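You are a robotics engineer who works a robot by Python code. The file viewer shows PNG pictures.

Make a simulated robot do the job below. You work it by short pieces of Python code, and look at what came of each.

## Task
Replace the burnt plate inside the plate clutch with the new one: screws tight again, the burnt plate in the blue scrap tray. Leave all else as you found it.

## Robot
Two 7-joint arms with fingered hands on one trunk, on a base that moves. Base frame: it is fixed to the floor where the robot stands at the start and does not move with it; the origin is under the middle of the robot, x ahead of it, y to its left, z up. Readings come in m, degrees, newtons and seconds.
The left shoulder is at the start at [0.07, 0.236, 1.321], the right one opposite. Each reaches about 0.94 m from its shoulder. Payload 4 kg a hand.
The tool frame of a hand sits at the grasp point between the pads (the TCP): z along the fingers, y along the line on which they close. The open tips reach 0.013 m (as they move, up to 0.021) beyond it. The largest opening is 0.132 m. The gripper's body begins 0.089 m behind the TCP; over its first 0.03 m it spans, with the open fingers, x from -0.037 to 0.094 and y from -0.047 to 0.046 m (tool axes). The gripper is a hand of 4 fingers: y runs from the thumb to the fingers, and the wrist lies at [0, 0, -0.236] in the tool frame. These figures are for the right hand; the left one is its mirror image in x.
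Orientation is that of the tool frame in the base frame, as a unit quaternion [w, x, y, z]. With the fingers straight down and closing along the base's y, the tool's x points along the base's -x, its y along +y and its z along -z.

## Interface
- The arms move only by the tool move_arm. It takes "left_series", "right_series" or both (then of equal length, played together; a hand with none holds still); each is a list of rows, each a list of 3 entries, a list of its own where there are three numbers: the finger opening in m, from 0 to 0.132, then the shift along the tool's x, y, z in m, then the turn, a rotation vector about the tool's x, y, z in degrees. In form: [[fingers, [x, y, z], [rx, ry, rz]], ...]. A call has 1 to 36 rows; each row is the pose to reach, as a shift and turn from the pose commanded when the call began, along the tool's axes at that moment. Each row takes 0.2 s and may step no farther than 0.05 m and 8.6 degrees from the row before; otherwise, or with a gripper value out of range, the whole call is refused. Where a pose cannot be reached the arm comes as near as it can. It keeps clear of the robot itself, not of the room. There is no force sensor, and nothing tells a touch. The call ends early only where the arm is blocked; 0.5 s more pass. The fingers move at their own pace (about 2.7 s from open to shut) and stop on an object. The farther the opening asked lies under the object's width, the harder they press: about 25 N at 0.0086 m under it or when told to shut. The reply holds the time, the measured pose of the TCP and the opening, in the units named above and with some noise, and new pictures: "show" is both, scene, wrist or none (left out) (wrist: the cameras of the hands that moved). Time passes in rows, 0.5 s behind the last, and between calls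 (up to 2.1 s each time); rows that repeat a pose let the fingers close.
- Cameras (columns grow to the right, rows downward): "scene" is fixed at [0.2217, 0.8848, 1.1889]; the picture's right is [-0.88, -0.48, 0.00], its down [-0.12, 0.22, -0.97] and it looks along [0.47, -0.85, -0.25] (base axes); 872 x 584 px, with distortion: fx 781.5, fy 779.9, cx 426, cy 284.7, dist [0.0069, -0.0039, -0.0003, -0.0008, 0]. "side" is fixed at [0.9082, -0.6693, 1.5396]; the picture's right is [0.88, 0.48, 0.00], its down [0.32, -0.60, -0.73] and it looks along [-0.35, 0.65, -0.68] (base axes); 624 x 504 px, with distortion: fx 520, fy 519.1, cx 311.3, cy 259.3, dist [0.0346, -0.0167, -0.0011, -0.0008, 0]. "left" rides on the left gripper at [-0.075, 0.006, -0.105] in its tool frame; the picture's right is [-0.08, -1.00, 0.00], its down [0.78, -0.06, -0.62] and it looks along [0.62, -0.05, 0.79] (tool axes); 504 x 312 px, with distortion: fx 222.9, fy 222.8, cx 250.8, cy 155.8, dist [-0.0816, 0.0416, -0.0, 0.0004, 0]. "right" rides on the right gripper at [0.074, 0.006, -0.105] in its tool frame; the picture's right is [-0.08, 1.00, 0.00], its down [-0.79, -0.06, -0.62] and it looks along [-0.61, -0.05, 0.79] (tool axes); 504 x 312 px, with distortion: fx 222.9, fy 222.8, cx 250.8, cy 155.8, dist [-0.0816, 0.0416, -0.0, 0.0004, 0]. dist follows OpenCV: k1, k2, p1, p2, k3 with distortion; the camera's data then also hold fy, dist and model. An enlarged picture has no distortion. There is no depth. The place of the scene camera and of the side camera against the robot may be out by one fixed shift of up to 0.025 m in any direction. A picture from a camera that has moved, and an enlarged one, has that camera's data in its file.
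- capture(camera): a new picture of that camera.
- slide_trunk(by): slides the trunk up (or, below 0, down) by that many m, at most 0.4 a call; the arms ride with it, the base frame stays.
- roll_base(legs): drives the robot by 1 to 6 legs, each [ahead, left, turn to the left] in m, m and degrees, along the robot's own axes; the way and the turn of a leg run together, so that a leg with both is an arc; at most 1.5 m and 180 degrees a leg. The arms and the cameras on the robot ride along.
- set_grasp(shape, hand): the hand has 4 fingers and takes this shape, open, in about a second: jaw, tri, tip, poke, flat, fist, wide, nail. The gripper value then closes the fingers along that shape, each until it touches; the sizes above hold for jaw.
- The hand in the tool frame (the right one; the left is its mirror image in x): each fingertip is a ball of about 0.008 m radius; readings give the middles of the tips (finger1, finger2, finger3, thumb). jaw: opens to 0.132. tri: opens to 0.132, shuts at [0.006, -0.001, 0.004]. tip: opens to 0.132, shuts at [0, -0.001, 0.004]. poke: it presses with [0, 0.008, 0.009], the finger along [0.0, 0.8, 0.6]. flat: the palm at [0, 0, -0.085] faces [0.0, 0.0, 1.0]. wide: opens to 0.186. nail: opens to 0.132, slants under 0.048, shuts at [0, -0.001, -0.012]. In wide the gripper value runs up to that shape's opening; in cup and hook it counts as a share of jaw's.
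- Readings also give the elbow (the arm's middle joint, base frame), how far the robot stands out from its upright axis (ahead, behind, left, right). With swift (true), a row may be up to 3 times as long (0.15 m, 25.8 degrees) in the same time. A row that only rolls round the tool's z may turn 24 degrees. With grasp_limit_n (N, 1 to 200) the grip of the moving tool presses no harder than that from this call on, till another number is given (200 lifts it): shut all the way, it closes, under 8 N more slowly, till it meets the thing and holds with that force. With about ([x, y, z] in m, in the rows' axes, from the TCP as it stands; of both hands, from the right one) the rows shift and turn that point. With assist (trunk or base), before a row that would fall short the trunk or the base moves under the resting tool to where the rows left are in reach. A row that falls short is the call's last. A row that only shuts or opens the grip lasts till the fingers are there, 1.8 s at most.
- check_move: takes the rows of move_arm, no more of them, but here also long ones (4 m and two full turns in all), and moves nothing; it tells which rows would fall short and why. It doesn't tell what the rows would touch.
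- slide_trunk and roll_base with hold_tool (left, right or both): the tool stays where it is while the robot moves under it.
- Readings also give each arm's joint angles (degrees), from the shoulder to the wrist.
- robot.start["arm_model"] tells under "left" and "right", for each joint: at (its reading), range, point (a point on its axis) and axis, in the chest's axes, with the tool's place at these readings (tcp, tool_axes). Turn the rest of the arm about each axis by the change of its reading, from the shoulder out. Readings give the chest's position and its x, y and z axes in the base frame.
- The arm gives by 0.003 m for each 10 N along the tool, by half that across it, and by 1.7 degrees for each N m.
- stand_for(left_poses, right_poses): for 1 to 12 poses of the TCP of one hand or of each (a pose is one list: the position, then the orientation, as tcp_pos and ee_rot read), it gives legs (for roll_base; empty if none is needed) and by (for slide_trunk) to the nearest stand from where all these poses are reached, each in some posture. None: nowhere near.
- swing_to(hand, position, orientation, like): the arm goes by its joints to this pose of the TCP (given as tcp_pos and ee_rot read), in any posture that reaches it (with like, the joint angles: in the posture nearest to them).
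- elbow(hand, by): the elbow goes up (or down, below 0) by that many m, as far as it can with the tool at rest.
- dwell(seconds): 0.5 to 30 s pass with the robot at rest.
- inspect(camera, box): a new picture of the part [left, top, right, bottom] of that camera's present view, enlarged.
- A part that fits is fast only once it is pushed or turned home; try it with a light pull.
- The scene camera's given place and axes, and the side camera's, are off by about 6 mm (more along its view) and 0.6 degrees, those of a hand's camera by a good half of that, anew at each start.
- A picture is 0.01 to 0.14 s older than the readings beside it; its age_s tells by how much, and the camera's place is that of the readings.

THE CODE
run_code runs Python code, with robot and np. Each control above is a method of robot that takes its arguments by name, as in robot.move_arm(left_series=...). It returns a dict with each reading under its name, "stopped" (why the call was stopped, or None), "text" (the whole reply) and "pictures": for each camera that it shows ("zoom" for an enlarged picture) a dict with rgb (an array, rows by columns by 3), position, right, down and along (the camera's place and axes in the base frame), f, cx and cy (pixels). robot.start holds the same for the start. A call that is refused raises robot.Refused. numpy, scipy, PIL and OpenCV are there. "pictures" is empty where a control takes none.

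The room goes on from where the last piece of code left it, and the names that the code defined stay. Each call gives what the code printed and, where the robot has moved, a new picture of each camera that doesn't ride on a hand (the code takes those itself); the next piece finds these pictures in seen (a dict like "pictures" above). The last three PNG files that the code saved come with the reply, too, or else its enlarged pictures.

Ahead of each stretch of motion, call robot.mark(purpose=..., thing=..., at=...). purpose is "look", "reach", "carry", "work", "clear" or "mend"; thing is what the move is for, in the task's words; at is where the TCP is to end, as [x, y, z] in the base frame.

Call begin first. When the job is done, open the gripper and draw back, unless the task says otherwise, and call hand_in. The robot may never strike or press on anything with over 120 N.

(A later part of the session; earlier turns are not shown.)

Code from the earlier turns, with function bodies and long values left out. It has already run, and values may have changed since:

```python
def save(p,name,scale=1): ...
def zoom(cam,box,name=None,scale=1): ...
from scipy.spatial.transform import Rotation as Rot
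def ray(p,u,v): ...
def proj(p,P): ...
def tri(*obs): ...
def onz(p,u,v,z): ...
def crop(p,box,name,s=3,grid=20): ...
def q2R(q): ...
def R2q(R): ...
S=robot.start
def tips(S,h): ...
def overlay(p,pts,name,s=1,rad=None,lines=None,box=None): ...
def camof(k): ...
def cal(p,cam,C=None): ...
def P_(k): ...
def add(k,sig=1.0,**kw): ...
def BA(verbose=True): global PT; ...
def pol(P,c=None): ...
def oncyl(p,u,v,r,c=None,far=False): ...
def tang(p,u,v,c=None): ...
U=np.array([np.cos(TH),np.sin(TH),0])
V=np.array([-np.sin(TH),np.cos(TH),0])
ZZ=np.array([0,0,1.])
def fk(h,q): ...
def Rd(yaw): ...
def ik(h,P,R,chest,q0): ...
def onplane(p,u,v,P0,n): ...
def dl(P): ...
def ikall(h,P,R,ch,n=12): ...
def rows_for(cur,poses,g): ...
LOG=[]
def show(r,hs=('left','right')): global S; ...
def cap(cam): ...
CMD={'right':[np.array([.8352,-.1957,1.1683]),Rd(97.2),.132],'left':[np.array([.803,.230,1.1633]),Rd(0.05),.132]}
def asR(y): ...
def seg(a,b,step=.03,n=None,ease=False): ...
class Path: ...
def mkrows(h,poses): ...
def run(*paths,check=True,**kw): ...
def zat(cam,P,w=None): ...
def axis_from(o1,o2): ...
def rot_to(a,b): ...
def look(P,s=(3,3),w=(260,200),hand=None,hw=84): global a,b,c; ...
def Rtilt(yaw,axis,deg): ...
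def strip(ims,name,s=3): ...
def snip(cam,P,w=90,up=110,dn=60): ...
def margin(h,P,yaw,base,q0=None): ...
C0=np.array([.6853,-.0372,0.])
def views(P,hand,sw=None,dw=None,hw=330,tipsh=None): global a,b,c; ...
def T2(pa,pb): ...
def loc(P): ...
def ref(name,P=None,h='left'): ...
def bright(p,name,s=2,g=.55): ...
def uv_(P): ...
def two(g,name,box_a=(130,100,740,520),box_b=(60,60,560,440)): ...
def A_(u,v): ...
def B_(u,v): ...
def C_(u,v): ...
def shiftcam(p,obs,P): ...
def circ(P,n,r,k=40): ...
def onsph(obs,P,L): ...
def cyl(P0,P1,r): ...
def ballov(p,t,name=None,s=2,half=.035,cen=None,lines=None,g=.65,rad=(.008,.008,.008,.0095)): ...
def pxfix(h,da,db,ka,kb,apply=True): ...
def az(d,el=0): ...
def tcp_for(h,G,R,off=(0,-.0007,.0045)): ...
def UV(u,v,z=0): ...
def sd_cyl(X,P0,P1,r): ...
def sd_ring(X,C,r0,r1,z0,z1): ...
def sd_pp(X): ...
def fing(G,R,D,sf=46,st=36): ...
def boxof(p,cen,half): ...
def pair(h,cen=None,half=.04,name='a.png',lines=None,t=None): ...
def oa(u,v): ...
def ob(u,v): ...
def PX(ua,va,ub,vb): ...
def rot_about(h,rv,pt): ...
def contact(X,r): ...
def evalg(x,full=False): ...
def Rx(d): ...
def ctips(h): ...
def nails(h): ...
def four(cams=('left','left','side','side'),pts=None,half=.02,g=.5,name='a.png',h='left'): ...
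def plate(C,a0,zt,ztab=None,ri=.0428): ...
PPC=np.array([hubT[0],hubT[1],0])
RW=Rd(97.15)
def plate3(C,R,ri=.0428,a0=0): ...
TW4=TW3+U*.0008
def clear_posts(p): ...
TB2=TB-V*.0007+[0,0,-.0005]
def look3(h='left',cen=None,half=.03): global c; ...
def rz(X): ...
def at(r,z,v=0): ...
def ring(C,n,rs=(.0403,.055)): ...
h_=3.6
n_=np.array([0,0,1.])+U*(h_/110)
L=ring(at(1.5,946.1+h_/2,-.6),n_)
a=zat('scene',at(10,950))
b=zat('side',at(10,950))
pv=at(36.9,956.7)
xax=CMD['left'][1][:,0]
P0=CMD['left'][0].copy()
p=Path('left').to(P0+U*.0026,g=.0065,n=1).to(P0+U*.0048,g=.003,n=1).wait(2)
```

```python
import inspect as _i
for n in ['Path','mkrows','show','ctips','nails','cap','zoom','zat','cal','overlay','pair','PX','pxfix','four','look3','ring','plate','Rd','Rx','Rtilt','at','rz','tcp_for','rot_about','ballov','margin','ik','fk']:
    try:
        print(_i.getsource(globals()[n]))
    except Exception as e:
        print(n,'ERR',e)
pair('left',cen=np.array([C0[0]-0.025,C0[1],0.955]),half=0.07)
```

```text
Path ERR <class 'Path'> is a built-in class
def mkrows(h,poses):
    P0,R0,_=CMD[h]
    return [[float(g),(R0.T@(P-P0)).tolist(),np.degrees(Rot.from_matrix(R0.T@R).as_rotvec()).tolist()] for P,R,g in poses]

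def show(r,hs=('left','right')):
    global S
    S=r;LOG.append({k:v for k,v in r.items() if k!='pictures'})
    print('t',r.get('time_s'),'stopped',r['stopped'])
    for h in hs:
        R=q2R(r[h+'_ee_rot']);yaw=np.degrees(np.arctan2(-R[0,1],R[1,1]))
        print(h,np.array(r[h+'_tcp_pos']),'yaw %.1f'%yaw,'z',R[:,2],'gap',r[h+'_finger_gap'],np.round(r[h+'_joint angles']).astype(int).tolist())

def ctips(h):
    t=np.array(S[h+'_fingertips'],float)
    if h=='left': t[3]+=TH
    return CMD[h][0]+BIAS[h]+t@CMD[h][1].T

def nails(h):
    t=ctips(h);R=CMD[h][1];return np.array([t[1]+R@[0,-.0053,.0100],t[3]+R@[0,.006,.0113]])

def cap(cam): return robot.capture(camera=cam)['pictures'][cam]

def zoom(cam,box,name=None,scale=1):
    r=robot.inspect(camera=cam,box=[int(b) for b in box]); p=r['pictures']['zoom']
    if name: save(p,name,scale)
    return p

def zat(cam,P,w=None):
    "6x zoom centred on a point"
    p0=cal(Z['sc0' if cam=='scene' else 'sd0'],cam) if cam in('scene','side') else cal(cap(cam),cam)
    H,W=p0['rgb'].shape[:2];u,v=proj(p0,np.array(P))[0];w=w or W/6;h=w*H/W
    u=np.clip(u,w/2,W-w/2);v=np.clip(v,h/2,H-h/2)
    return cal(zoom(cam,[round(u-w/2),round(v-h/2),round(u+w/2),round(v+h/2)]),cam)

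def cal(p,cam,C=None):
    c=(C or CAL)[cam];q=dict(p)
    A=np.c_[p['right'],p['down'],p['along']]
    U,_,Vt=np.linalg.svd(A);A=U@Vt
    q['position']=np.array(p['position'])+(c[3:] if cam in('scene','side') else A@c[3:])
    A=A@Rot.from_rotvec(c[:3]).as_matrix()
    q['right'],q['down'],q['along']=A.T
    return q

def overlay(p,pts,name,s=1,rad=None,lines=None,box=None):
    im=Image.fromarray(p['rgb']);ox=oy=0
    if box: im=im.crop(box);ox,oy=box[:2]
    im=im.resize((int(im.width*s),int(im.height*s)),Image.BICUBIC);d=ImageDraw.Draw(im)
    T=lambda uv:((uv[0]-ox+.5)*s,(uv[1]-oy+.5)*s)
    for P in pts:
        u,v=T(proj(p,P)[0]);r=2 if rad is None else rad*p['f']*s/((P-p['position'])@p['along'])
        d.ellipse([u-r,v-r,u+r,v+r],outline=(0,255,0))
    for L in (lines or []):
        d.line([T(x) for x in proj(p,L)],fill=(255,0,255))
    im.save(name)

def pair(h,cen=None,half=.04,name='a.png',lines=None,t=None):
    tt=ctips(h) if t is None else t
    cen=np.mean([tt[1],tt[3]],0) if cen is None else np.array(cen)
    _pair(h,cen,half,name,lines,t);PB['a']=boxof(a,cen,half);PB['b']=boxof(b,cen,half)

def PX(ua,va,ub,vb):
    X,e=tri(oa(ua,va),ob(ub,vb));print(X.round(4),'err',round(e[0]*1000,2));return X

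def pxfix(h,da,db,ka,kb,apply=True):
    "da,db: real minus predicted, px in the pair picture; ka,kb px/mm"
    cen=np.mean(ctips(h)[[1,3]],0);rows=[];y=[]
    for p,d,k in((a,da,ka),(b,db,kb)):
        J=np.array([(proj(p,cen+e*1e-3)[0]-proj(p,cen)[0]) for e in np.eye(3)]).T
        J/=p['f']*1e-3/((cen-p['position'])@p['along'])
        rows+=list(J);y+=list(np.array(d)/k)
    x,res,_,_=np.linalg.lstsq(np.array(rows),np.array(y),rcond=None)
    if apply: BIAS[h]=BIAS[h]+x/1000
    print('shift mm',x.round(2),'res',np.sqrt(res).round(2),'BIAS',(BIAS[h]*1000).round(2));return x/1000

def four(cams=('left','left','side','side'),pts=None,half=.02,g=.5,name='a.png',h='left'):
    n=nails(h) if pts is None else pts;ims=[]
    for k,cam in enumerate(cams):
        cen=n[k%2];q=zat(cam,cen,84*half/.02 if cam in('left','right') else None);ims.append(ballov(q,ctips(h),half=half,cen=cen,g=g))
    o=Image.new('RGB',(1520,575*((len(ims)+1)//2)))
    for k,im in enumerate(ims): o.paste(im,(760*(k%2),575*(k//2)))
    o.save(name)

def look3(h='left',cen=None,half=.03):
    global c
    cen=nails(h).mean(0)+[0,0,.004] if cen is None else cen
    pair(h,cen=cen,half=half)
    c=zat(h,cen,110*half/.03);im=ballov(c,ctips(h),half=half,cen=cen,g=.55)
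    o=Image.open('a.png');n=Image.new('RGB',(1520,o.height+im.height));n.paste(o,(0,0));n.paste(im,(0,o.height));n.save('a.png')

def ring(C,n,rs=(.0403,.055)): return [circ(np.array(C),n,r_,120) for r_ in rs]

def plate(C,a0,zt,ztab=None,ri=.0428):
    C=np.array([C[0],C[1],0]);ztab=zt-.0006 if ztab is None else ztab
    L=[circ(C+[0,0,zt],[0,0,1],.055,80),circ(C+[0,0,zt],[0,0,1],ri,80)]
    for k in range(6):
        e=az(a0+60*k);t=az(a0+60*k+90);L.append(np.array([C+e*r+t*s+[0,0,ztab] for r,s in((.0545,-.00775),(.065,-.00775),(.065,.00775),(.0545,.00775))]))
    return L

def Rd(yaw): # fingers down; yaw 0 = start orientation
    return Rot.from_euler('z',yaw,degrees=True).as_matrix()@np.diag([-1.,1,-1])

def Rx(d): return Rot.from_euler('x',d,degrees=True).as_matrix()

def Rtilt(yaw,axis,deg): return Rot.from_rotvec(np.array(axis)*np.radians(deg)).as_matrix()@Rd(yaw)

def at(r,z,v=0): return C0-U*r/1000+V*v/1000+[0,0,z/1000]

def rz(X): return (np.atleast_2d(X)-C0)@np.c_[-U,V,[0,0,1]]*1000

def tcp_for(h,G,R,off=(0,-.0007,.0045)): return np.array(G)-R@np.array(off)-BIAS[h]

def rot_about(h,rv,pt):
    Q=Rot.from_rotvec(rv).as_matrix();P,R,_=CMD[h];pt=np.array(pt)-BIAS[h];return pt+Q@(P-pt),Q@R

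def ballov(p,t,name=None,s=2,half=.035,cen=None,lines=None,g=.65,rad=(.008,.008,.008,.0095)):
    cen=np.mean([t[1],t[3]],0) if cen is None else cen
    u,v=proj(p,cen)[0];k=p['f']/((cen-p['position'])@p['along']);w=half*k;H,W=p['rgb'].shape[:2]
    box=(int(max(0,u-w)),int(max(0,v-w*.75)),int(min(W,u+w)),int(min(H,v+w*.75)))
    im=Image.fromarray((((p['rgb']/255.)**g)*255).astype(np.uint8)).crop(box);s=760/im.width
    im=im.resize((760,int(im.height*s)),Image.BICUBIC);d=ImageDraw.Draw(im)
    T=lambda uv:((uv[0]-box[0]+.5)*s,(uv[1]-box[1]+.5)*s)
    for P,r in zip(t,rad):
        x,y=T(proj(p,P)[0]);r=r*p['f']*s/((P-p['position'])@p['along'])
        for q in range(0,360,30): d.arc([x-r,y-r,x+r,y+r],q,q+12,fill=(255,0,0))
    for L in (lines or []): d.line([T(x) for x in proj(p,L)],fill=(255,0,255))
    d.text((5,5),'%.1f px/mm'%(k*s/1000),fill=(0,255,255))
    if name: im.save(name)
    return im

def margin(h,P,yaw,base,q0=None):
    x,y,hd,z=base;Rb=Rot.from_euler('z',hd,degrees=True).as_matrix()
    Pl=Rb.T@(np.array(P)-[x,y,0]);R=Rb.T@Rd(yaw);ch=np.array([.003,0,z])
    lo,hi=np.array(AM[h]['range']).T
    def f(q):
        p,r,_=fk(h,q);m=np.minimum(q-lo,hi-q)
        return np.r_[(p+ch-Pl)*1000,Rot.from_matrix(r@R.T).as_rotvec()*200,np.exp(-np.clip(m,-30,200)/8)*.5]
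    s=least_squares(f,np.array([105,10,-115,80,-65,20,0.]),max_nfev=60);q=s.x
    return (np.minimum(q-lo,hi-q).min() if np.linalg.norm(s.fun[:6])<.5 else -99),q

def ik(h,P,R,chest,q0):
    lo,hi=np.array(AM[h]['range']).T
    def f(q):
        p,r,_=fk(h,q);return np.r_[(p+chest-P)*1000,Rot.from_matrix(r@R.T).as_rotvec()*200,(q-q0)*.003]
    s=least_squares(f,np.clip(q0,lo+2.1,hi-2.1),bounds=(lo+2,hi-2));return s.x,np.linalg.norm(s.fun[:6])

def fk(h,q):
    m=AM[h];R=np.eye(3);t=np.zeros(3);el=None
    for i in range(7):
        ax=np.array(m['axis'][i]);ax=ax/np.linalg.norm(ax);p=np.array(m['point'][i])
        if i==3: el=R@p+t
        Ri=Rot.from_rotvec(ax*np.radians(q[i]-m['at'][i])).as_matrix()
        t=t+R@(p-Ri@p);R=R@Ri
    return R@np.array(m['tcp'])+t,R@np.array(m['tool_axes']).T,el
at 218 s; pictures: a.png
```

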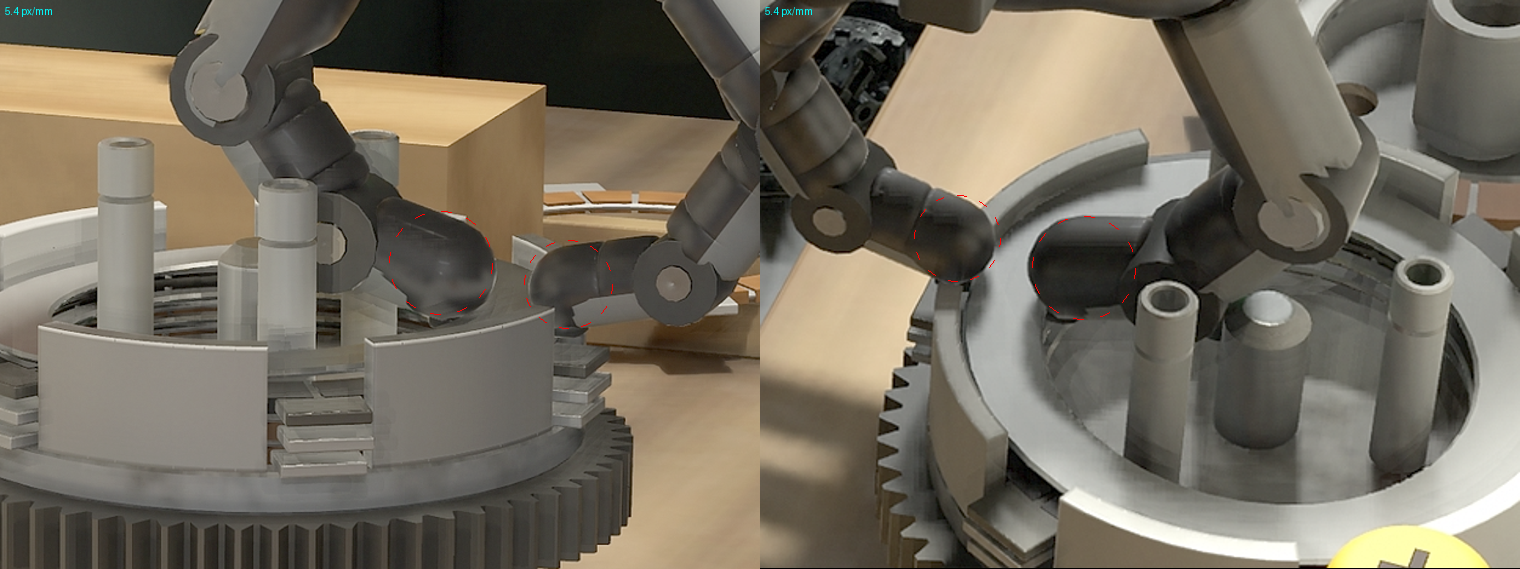

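```python
robot.mark(purpose='carry',thing='steel plate above the burnt plate',at=(CMD['left'][0]+[0,0,.012]).tolist())
p=Path('left').by([0,0,.012],5)
run(p)
pair('left',cen=np.array([C0[0]-0.005,C0[1],0.957]),half=0.075)
print(rz(ctips('left')))
```

```text
Traceback (most recent call last):
  File "code138", line 2, in <module>
    p=Path('left').by([0,0,.012],5)
TypeError: Path.by() takes 2 positional arguments but 3 were given
at 218 s; pictures: none, as the robot has not moved
```

```python
robot.mark(purpose='carry',thing='steel plate above the burnt plate',at=(CMD['left'][0]+[0,0,.012]).tolist())
p=Path('left').by([0,0,.012],n=5)
run(p)
pair('left',cen=np.array([C0[0]-0.005,C0[1],0.957]),half=0.075)
print(rz(ctips('left')))
```

```text
t 219.0 stopped None
left [ 0.6371 -0.0432  0.9565] yaw 97.1 z [ 0.003  -0.0026 -1.    ] gap 0.008 [104, 32, -117, 128, -67, -3, 10]
 rows 5 reading-cmd mm [-2.3 -1.6  0.5]
[[130.4172  23.2    955.8968]
 [ 58.4317   0.3    969.3255]
 [131.9137 -23.     955.4838]
 [ 35.836   -0.4    969.9227]]
at 219 s; pictures: scene, side, a.png
```

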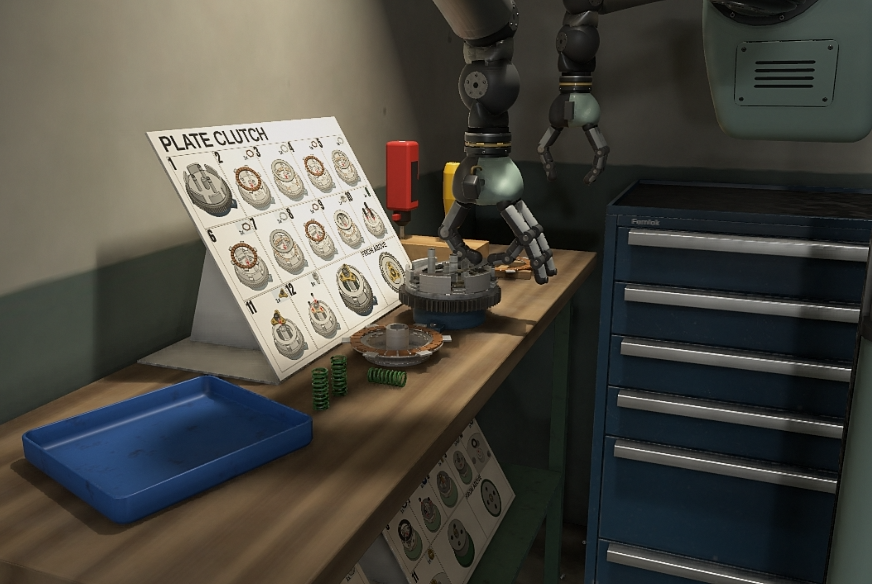

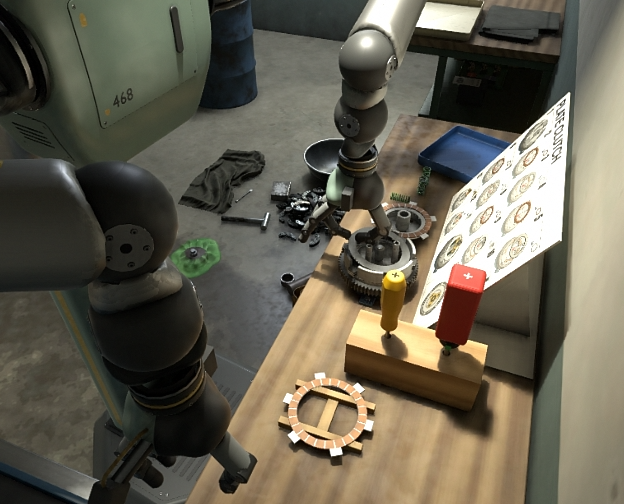

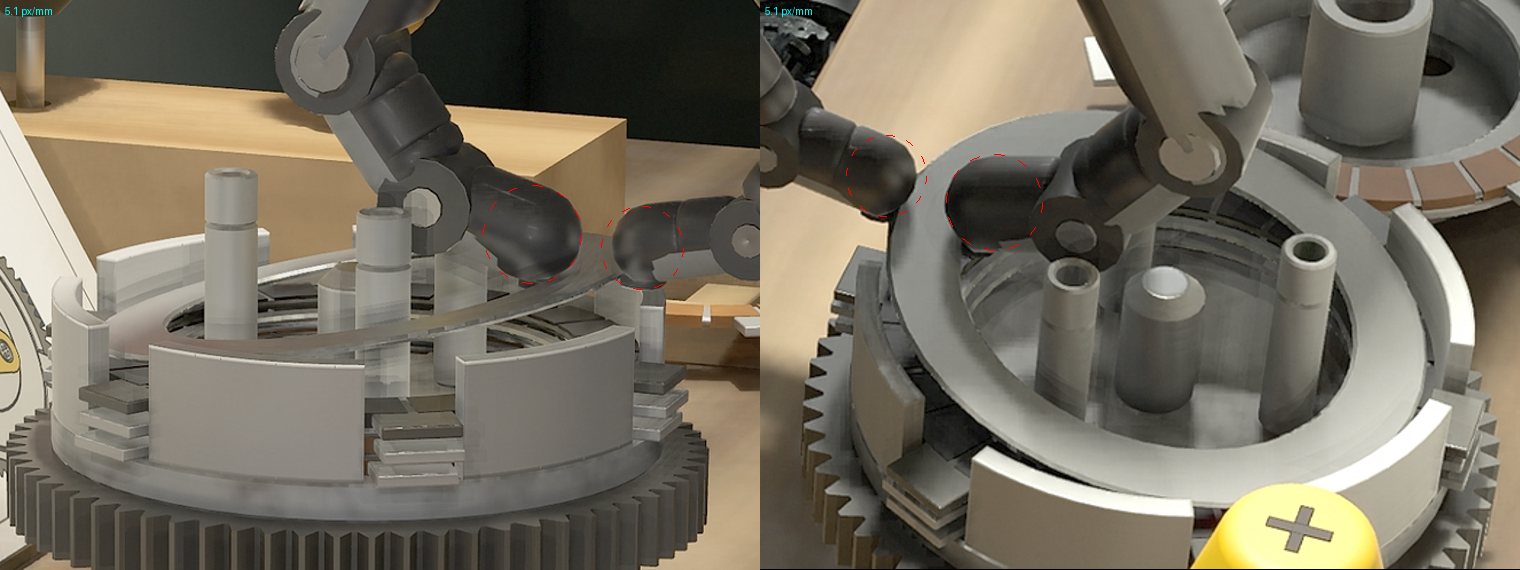

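```python
h='left'
pin=nails(h).mean(0)+[0,0,.003]
P,R=rot_about(h,CMD[h][1][:,0]*np.radians(7),pin)
p=Path(h).to(P+[0,0,.008],R,n=6)
run(p)
pair('left',cen=np.array([C0[0]-0.005,C0[1],0.962]),half=0.075)
print(rz(ctips('left')))
```

```text
t 220.7 stopped None
left [ 0.6365 -0.042   0.9654] yaw 97.1 z [ 0.1275  0.0178 -0.9917] gap 0.0072 [105, 31, -117, 134, -69, -10, 17]
 rows 6 reading-cmd mm [-3.3 -0.5  1.5]
[[129.0581  23.2    953.8237]
 [ 59.2456   0.3    975.9252]
 [130.493  -23.     953.2314]
 [ 36.8912  -0.4    979.2716]]
at 221 s; pictures: scene, side, a.png
```

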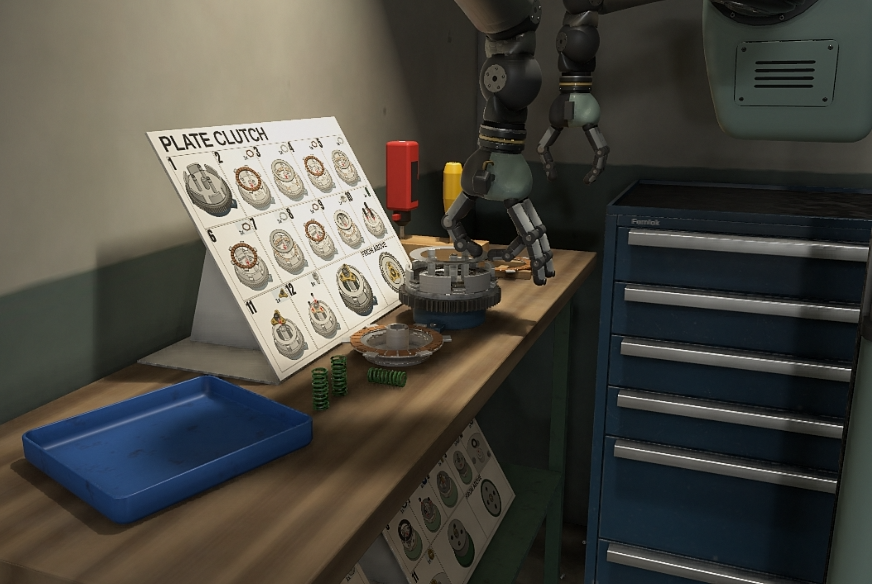

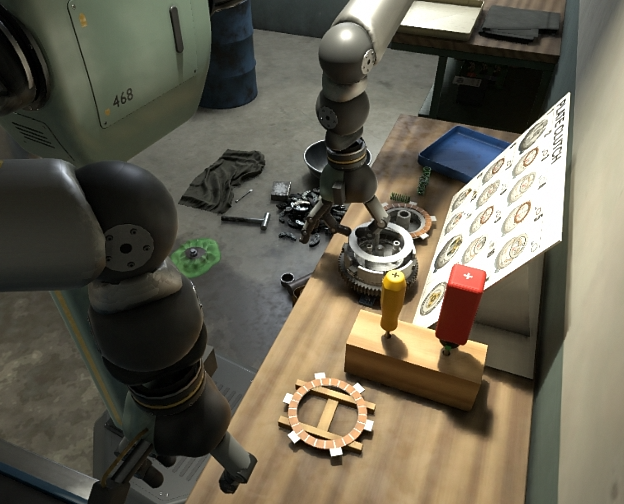

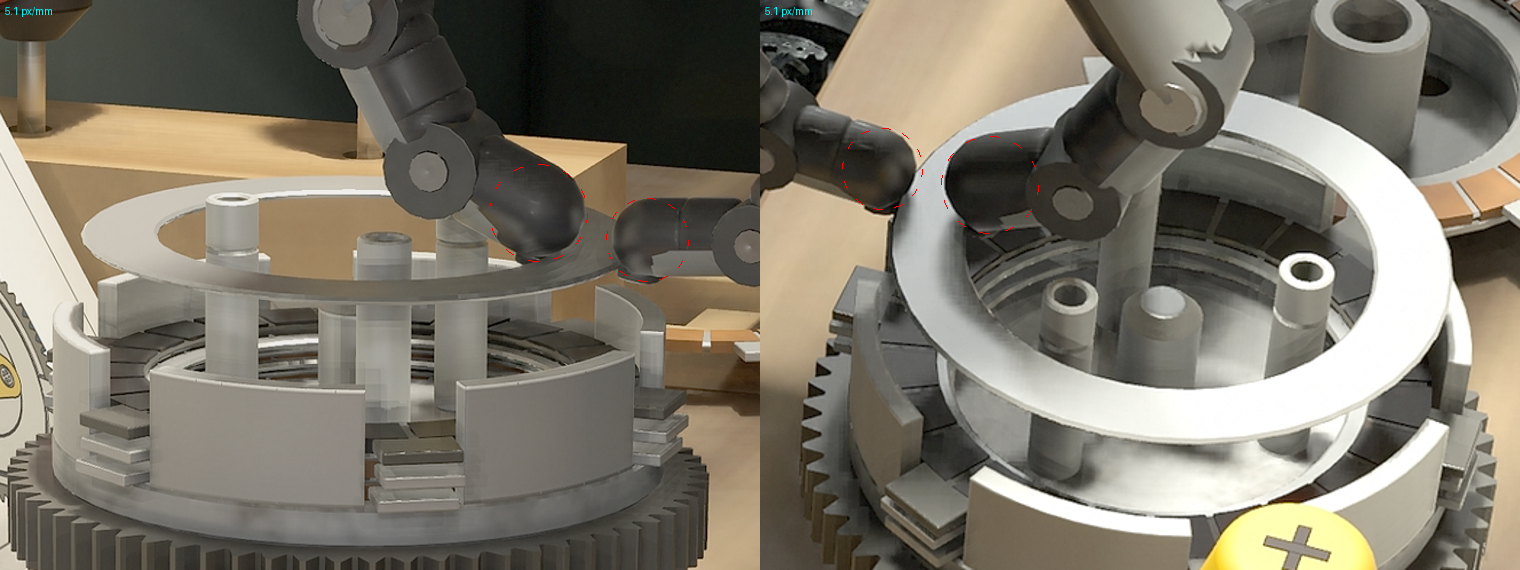

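```python
print(S['stands out'],S['robot x, y, heading'],S['chest position'],S['trunk travel left (down, up)'])
def R2q(R):
    q=Rot.from_matrix(R).as_quat();return [q[3],q[0],q[1],q[2]]
for yaw in (127,29,89,-53):
    try:
        r=robot.stand_for(right_poses=[[0.713,0.43,0.90]+R2q(Rd(yaw)),[0.713,0.43,0.96]+R2q(Rd(yaw))]);print(yaw,r['text'])
    except Exception as e: print(e)
for dv in (0.25,0.3,0.35,0.4):
    bp=np.array([.248,-.175,0])+V*dv
    for hd in (0,7,20):
        print(dv,hd,[ (yaw,round(margin('right',[0.713,0.43,0.90],yaw,(bp[0],bp[1],hd,S['chest position'][2]))[0],1)) for yaw in (127,89)])
pair('left',cen=np.array([C0[0]-0.005,C0[1],0.962]),half=0.075)
```

```text
[0.508, 0.288, 0.465, 0.615] [0.2485, -0.1749, 0.3] [0.2517, -0.1807, 1.3207] [-0.8, 0.14]
127 legs: [[0.075, 0.15, 0.0], [0.0, 0.0, 60.0]]
by: 0.0
29 legs: [[0.075, 0.15, 0.0], [0.0, 0.0, 60.0]]
by: 0.0
89 legs: [[0.075, 0.15, 0.0], [0.0, 0.0, 60.0]]
by: 0.0
-53 legs: [[0.075, 0.15, 0.0], [0.0, 0.0, 60.0]]
by: 0.0
0.25 0 [(127, -99), (89, -99)]
0.25 7 [(127, -99), (89, -99)]
0.25 20 [(127, -99), (89, -99)]
0.3 0 [(127, -99), (89, -99)]
0.3 7 [(127, -99), (89, -99)]
0.3 20 [(127, np.float64(0.5)), (89, np.float64(0.5))]
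0.35 0 [(127, -99), (89, -99)]
0.35 7 [(127, np.float64(-12.1)), (89, np.float64(-12.1))]
0.35 20 [(127, np.float64(12.8)), (89, np.float64(12.8))]
0.4 0 [(127, np.float64(-12.7)), (89, np.float64(-12.7))]
0.4 7 [(127, np.float64(1.8)), (89, np.float64(1.8))]
0.4 20 [(127, np.float64(21.3)), (89, np.float64(21.3))]
at 221 s; pictures: scene, side, a.png
```

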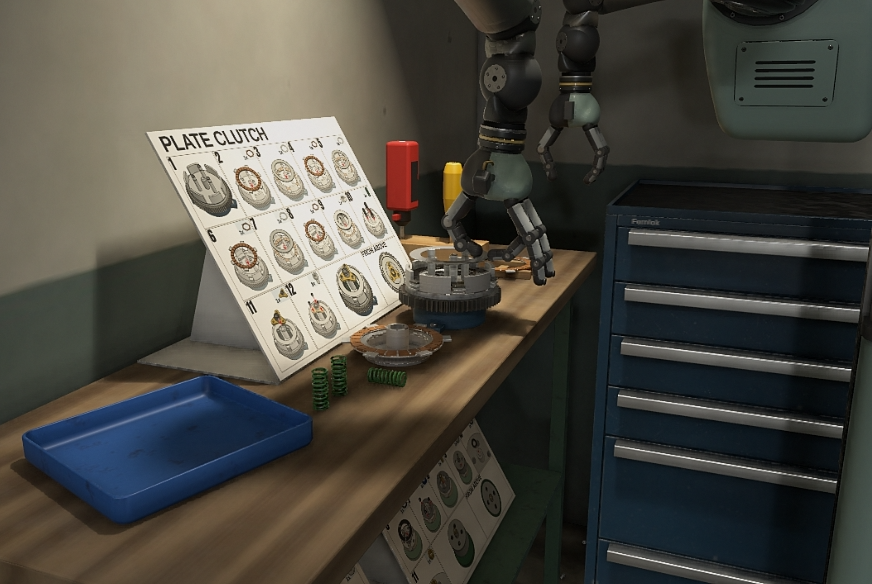

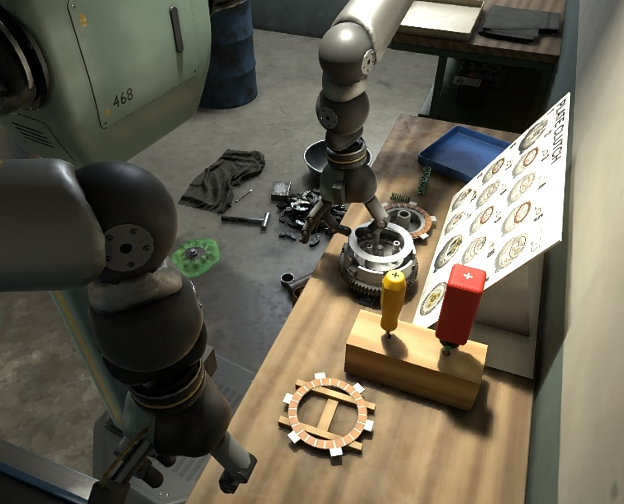

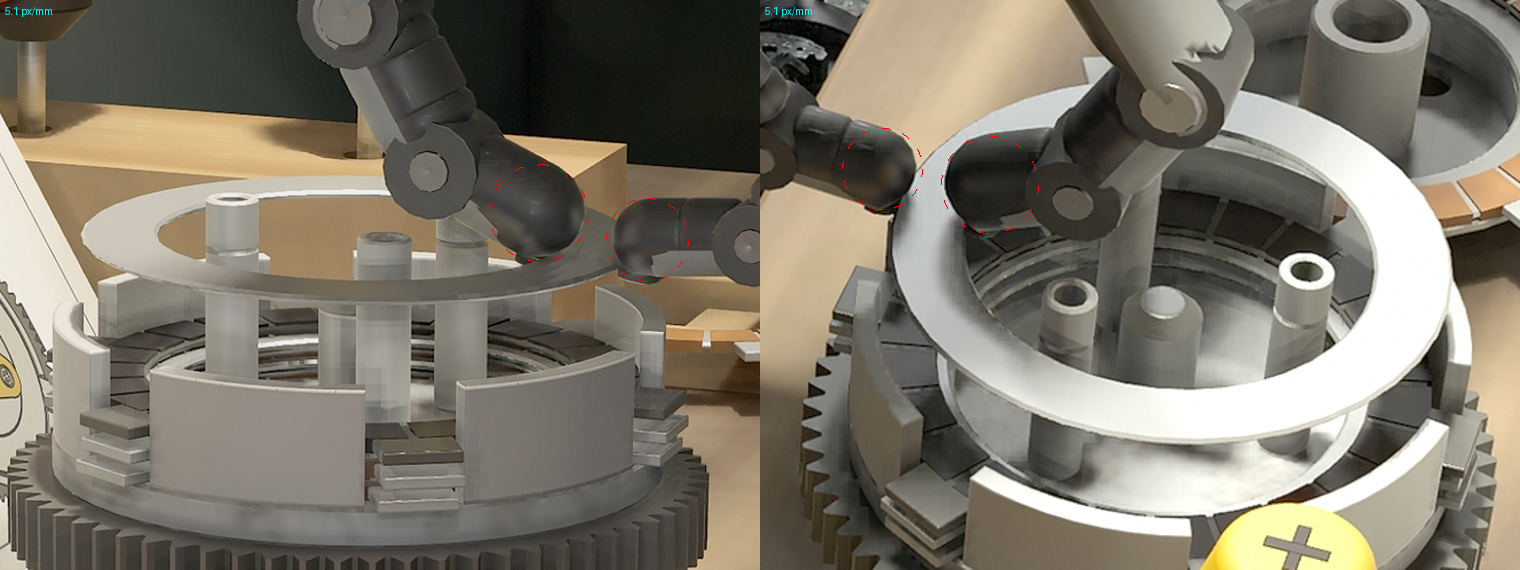

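```python
Cs=np.array([C0[0]-0.0012,C0[1],0.9725])
nrm=ZZ*np.cos(np.radians(1))-U*np.sin(np.radians(1))
pair('left',cen=np.array([C0[0]-0.005,C0[1],0.967]),half=0.07,lines=ring(Cs,nrm))
```

```text
at 221 s; pictures: a.png
```

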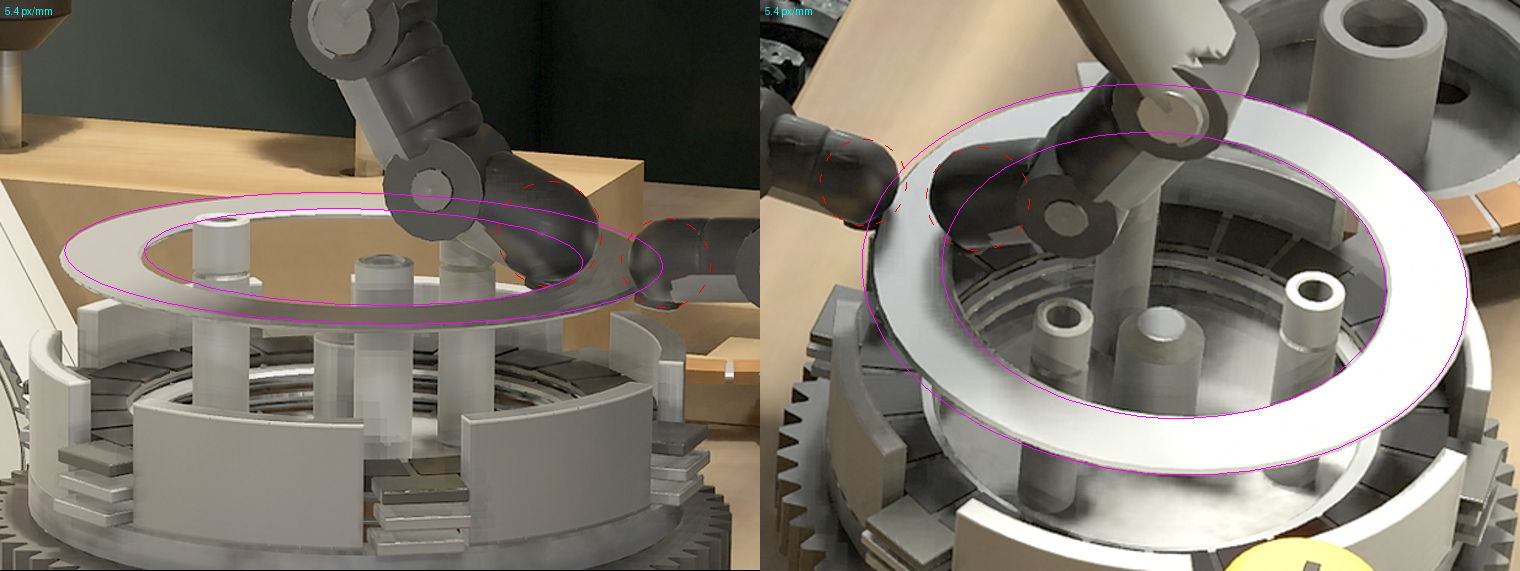

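```python
h='left'
Cs=np.array([C0[0]-0.0003,C0[1],0.972])
S3OFF=CMD[h][0]-Cs; S3R=CMD[h][1].copy()
Ct=np.array([PPC[0],PPC[1],0.9085])-U*0.023
PT=Ct+S3OFF
robot.mark(purpose='carry',thing='steel plate to the parts stack',at=PT.tolist())
P0=CMD[h][0]
p=Path(h).by([0,0,.012],n=2).curve([P0+[0,0,.045],PT+[0,0,.125]],PT+[0,0,.022],step=.025).to(PT,n=4)
for e in p.p: print((e[0]-S3OFF).round(4))
run(p)
pair('left',cen=Ct-U*0.01,half=0.075,lines=ring(Ct,nrm))
```

```text
[ 0.685  -0.0372  0.978 ]
[ 0.685  -0.0372  0.984 ]
[ 0.6841 -0.0334  0.9926]
[ 0.6816 -0.0219  1.0005]
[ 0.6779 -0.0055  1.0059]
[0.6735 0.0143 1.0088]
[0.6686 0.036  1.0088]
[0.6636 0.0583 1.0053]
[0.6589 0.0796 0.9977]
[0.6548 0.0978 0.9857]
[0.6519 0.1108 0.9703]
[0.6503 0.1179 0.9541]
[0.6497 0.1206 0.9402]
[0.6496 0.1211 0.9305]
[0.6496 0.1211 0.925 ]
[0.6496 0.1211 0.9195]
[0.6496 0.1211 0.914 ]
[0.6496 0.1211 0.9085]
t 225.2 stopped None
left [0.6019 0.1176 0.9022] yaw 97.0 z [ 0.1248  0.0175 -0.992 ] gap 0.0072 [96, 66, -123, 136, -67, -24, -18]
 rows 18 reading-cmd mm [-2.5  0.8  1.8]
at 225 s; pictures: scene, side, a.png
```

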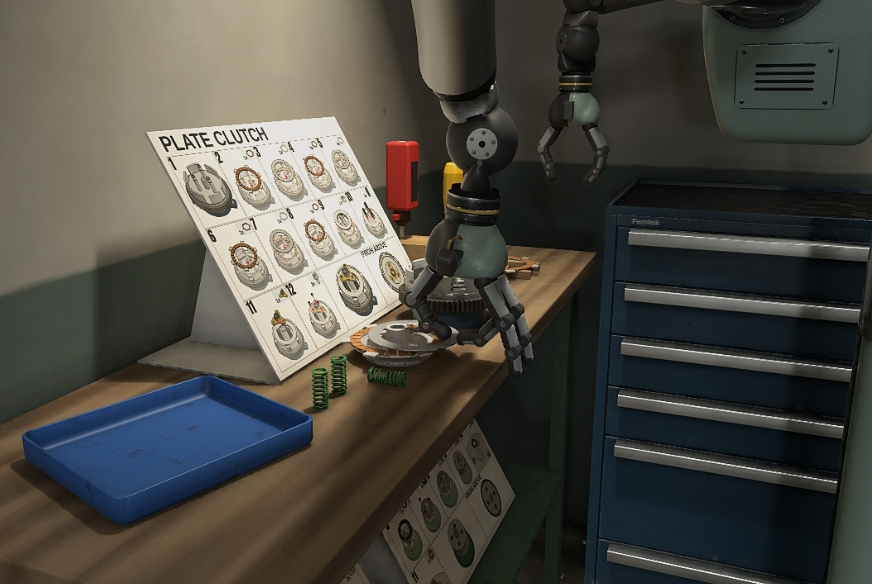

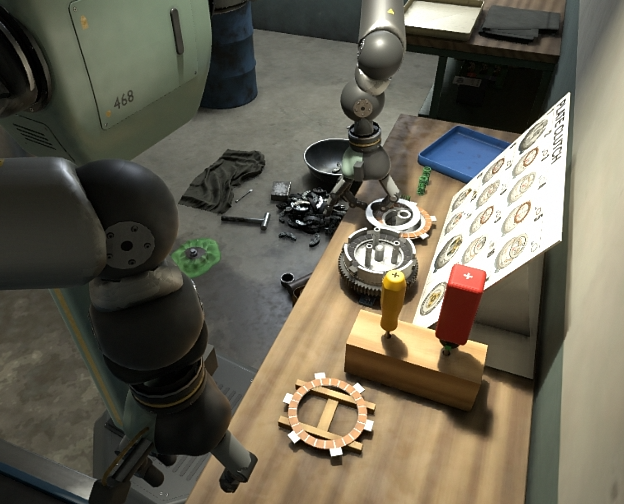

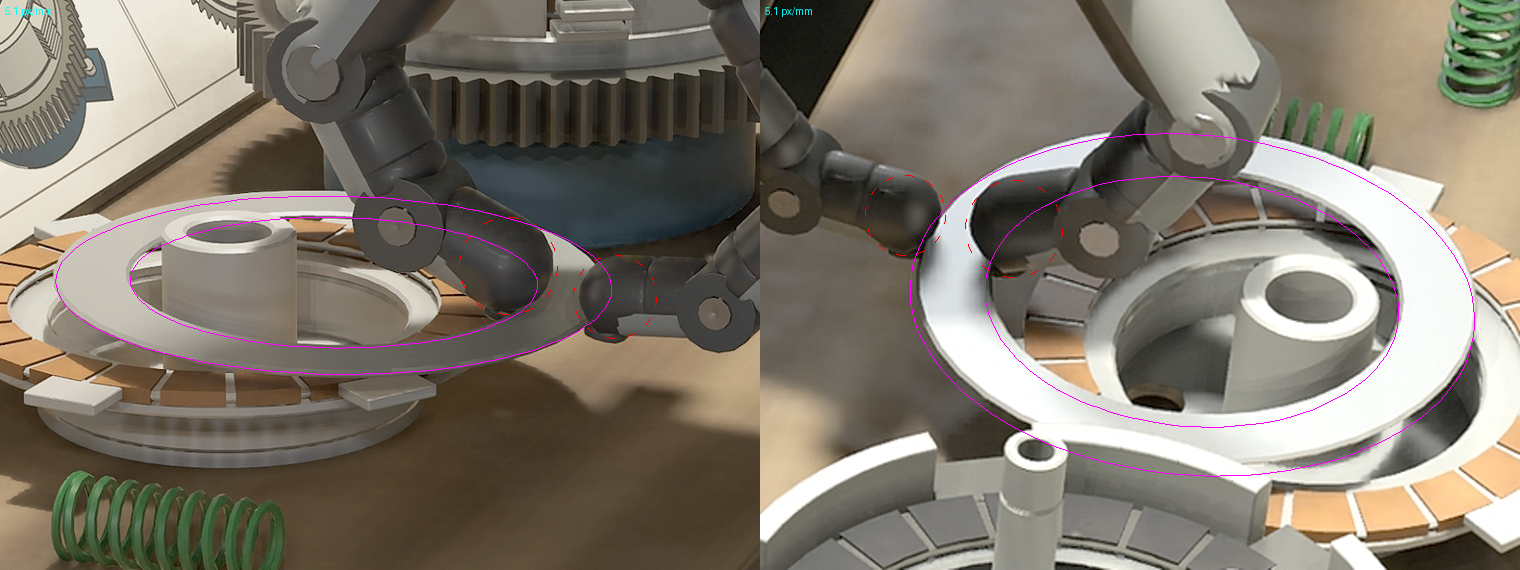

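```python
h='left'
pin=nails(h).mean(0)+[0,0,.003]
P,R=rot_about(h,CMD[h][1][:,0]*np.radians(-1.0),pin)
PS3=P+[0,-.001,-.0034]-U*.0015; RS3=R
p=Path(h).to(PS3,R,n=3).wait(1).to(PS3-U*.0015,g=0.019,n=2).wait(3)
run(p)
Ct2=np.array([Ct[0],Ct[1]+.0005,.9035])-U*.0015
pair('left',cen=Ct2-U*0.04,half=0.04,lines=ring(Ct2,ZZ))
print(S['left_fingertips'])
```

```text
t 228.3 stopped None
left [0.5994 0.1152 0.8984] yaw 97.1 z [ 0.1066  0.0151 -0.9942] gap 0.0191 [96, 66, -123, 136, -66, -24, -18]
 rows 9 reading-cmd mm [-2.  -0.2  1.4]
[[-0.0237, 0.1017, -0.0121], [-0.0004, 0.0167, -0.0103], [0.023, 0.1006, -0.0105], [0.0002, -0.0202, -0.0119]]
at 228 s; pictures: scene, side, a.png
```

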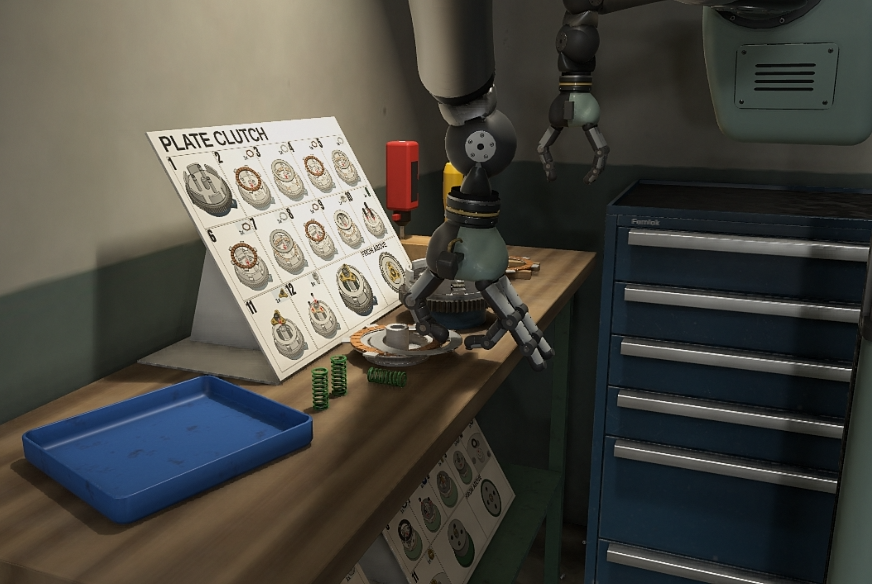

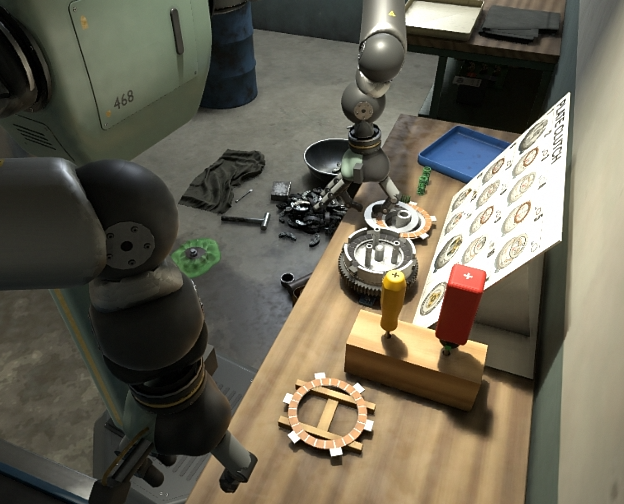

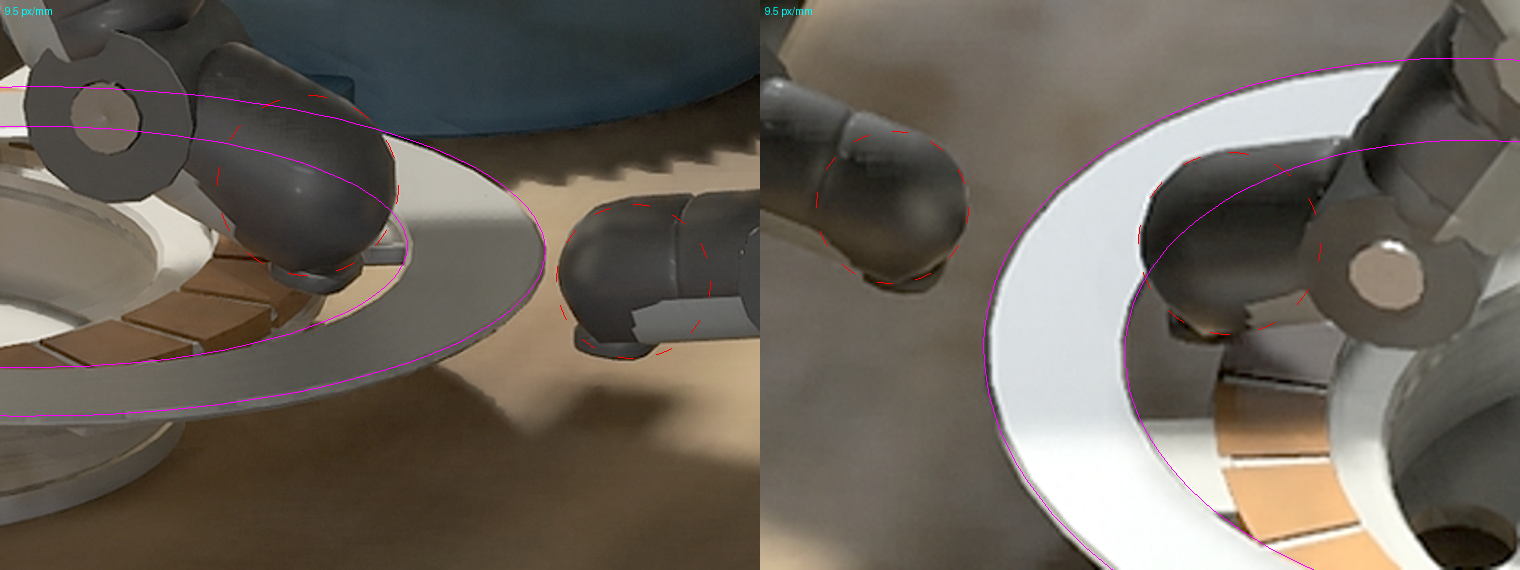

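```python
h='left'
S3REL=[CMD[h][0].copy(),CMD[h][1].copy(),0.019]; S3C=Ct2.copy(); S3TIPS=ctips(h)
print(TB2,TW4)
robot.mark(purpose='reach',thing='burnt plate',at=list(map(float,TB2)))
P0=CMD[h][0]
PA=np.array(TB2)+[0,0,.075]
p=Path(h).by([0,0,.012],n=2).by([0,0,.02],n=1).curve([P0+[0,0,.13],PA+[-.01,.05,.015]],PA,RW,g=0.06,step=.035,v0=.8)
for e in p.p: print(e[0].round(3),e[2])
run(p)
r=robot.set_grasp(shape='wide',hand='left');CMD[h][2]=0.186;show(r,[h])
p=Path(h).to(np.array(TB2)+[0,0,.03],g=0.141,n=4).to(np.array(TB2),n=4).wait(1)
run(p,grasp_limit_n=6)
print(rz(ctips(h)))
pair('left',cen=np.array([C0[0],C0[1],0.945]),half=0.095,lines=plate(C0,7.15,0.945))
```

```text
[ 0.6885 -0.0349  0.9455] [ 0.6884 -0.0342  0.9506]
[0.601 0.115 0.903] 0.019
[0.601 0.115 0.909] 0.019
[0.601 0.115 0.929] 0.019
[0.603 0.113 0.955] 0.06
[0.611 0.102 0.982] 0.06
[0.626 0.081 1.005] 0.06
[0.644 0.055 1.019] 0.06
[0.661 0.028 1.025] 0.06
[0.675 0.002 1.026] 0.06
[ 0.684 -0.02   1.024] 0.06
[ 0.688 -0.035  1.02 ] 0.06
t 231.6 stopped None
left [ 0.6866 -0.0372  1.0215] yaw 97.1 z [-0.0028 -0.0002 -1.    ] gap 0.06 [111, 34, -113, 122, -72, 9, 3]
 rows 11 reading-cmd mm [-1.9 -2.3  1. ]
t 232.5 stopped None
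left [ 0.6864 -0.0375  1.0218] yaw 97.1 z [-0.0028 -0.0002 -1.    ] gap 0.1515 [111, 34, -113, 122, -72, 9, 3]
t 234.8 stopped None
left [ 0.6856 -0.0351  0.9466] yaw 97.1 z [-0.0028 -0.0002 -1.    ] gap 0.1383 [103, 32, -118, 119, -66, 0, 1]
 rows 9 reading-cmd mm [-2.9 -0.2  1.1]
[[ 77.2961  23.4622 944.5   ]
 [ 77.1961   0.2622 944.2   ]
 [ 76.9961 -23.0378 944.7   ]
 [-80.4039   0.9622 944.8   ]]
at 235 s; pictures: scene, side, a.png
```

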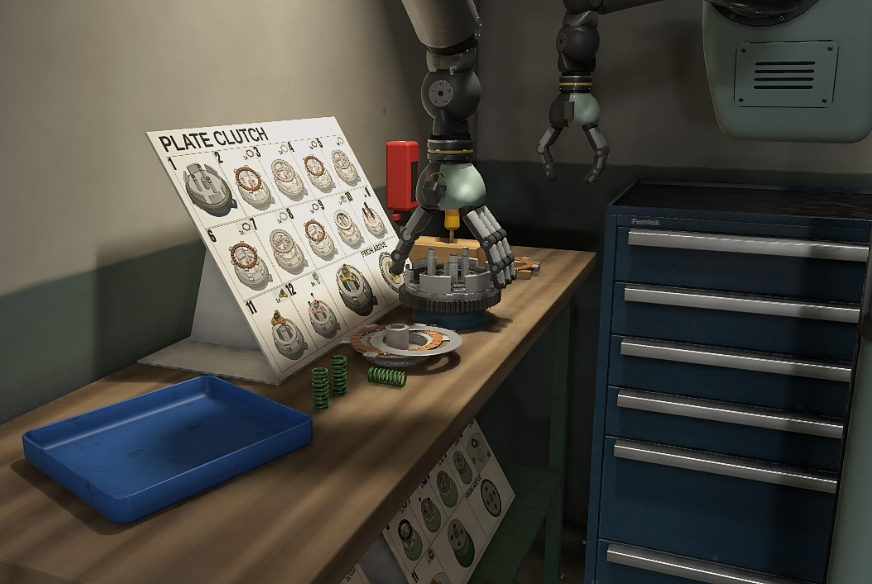

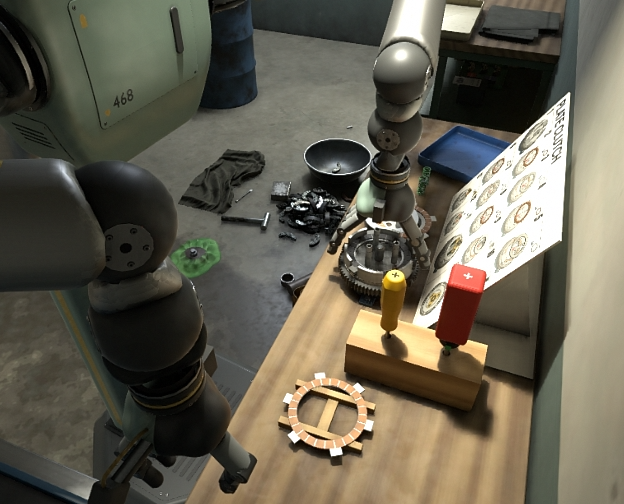

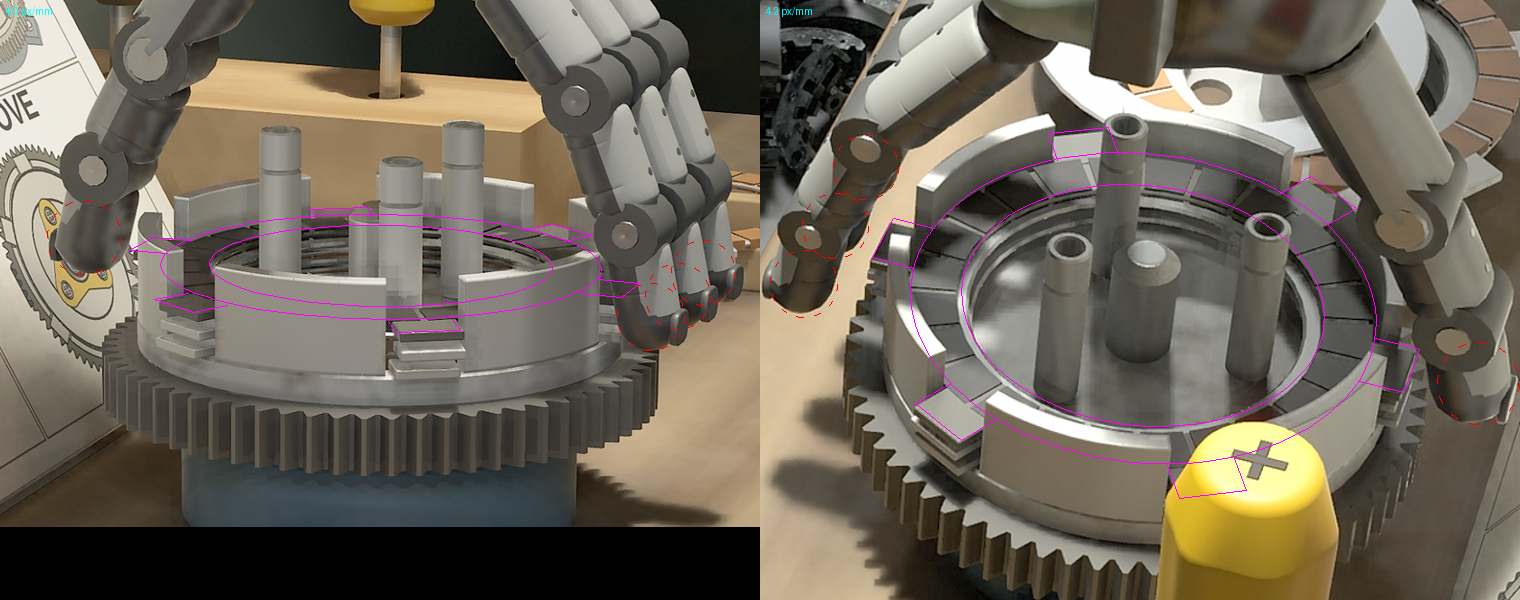

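```python
for L in LOG:
    if L.get('left_shape')=='wide' :
        t=np.array(L['left_fingertips'])
        print(L['time_s'],np.round(L['left_tcp_pos'],4),L['left_finger_gap'],t[1],t[3])
```

```text
172.3 [ 0.6847 -0.0358  0.9514] 0.1406 [0.0004 0.0787 0.0032] [ 0.0002 -0.0802  0.0008]
174.5 [ 0.6838 -0.0358  0.949 ] 0.1278 [0.0008 0.07   0.0059] [ 0.0007 -0.0731  0.0048]
175.3 [ 0.6831 -0.0341  0.9583] 0.1275 [0.0008 0.07   0.0059] [-0.0001 -0.0704  0.0057]
177.1 [ 0.684  -0.0338  0.9525] 0.1293 [-0.0004  0.0728  0.0046] [ 0.0008 -0.0745  0.0037]
178.0 [ 0.6833 -0.0347  0.9584] 0.1275 [0.0005 0.071  0.0062] [ 0.0003 -0.0733  0.0042]
179.8 [ 0.6852 -0.0348  0.9522] 0.1294 [0.0001 0.0727 0.0045] [ 0.0001 -0.0732  0.0038]
180.6 [ 0.684  -0.035   0.9594] 0.1295 [-0.0009  0.0706  0.0067] [ 0.0001 -0.0732  0.0038]
183.5 [ 0.6853 -0.0349  0.9523] 0.1271 [0.0008 0.0723 0.0051] [-0.001  -0.0713  0.0033]
184.8 [ 0.6854 -0.0345  0.9598] 0.1207 [0.0001 0.0698 0.0053] [ 0.0002 -0.0679  0.0041]
188.3 [0.6745 0.1269 0.909 ] 0.1218 [0.0001 0.0698 0.0053] [-0.0001 -0.0697  0.0043]
190.0 [0.6731 0.1287 0.9025] 0.1329 [0.0005 0.0763 0.004 ] [-0.0006 -0.0783  0.0025]
193.0 [ 0.6855 -0.0342  0.9473] 0.1379 [0.0005 0.0763 0.004 ] [ 0.0002 -0.0788  0.0019]
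195.1 [ 0.6852 -0.0345  0.9474] 0.1218 [-0.0001  0.0693  0.0054] [-0.0001 -0.0686  0.0049]
196.4 [ 0.6863 -0.0353  0.9541] 0.1201 [0.0002 0.0692 0.0047] [-0.0005 -0.0689  0.0041]
197.5 [ 0.6857 -0.0357  0.9624] 0.1188 [0.0002 0.0699 0.0055] [-0.0005 -0.0689  0.0041]
202.0 [0.6737 0.1269 0.9093] 0.1193 [-0.0005  0.0712  0.004 ] [-0.0004 -0.0712  0.0022]
204.7 [0.6413 0.0296 1.0062] 0.1176 [-0.0003  0.0679  0.0048] [ 0.     -0.0691  0.0042]
232.5 [ 0.6864 -0.0375  1.0218] 0.1515 [-0.0008  0.1028 -0.0121] [-0.0003 -0.0967 -0.0111]
234.8 [ 0.6856 -0.0351  0.9466] 0.1383 [0.0001 0.078  0.0033] [-0.0006 -0.0796  0.0027]
at 235 s; pictures: none, as the robot has not moved
```

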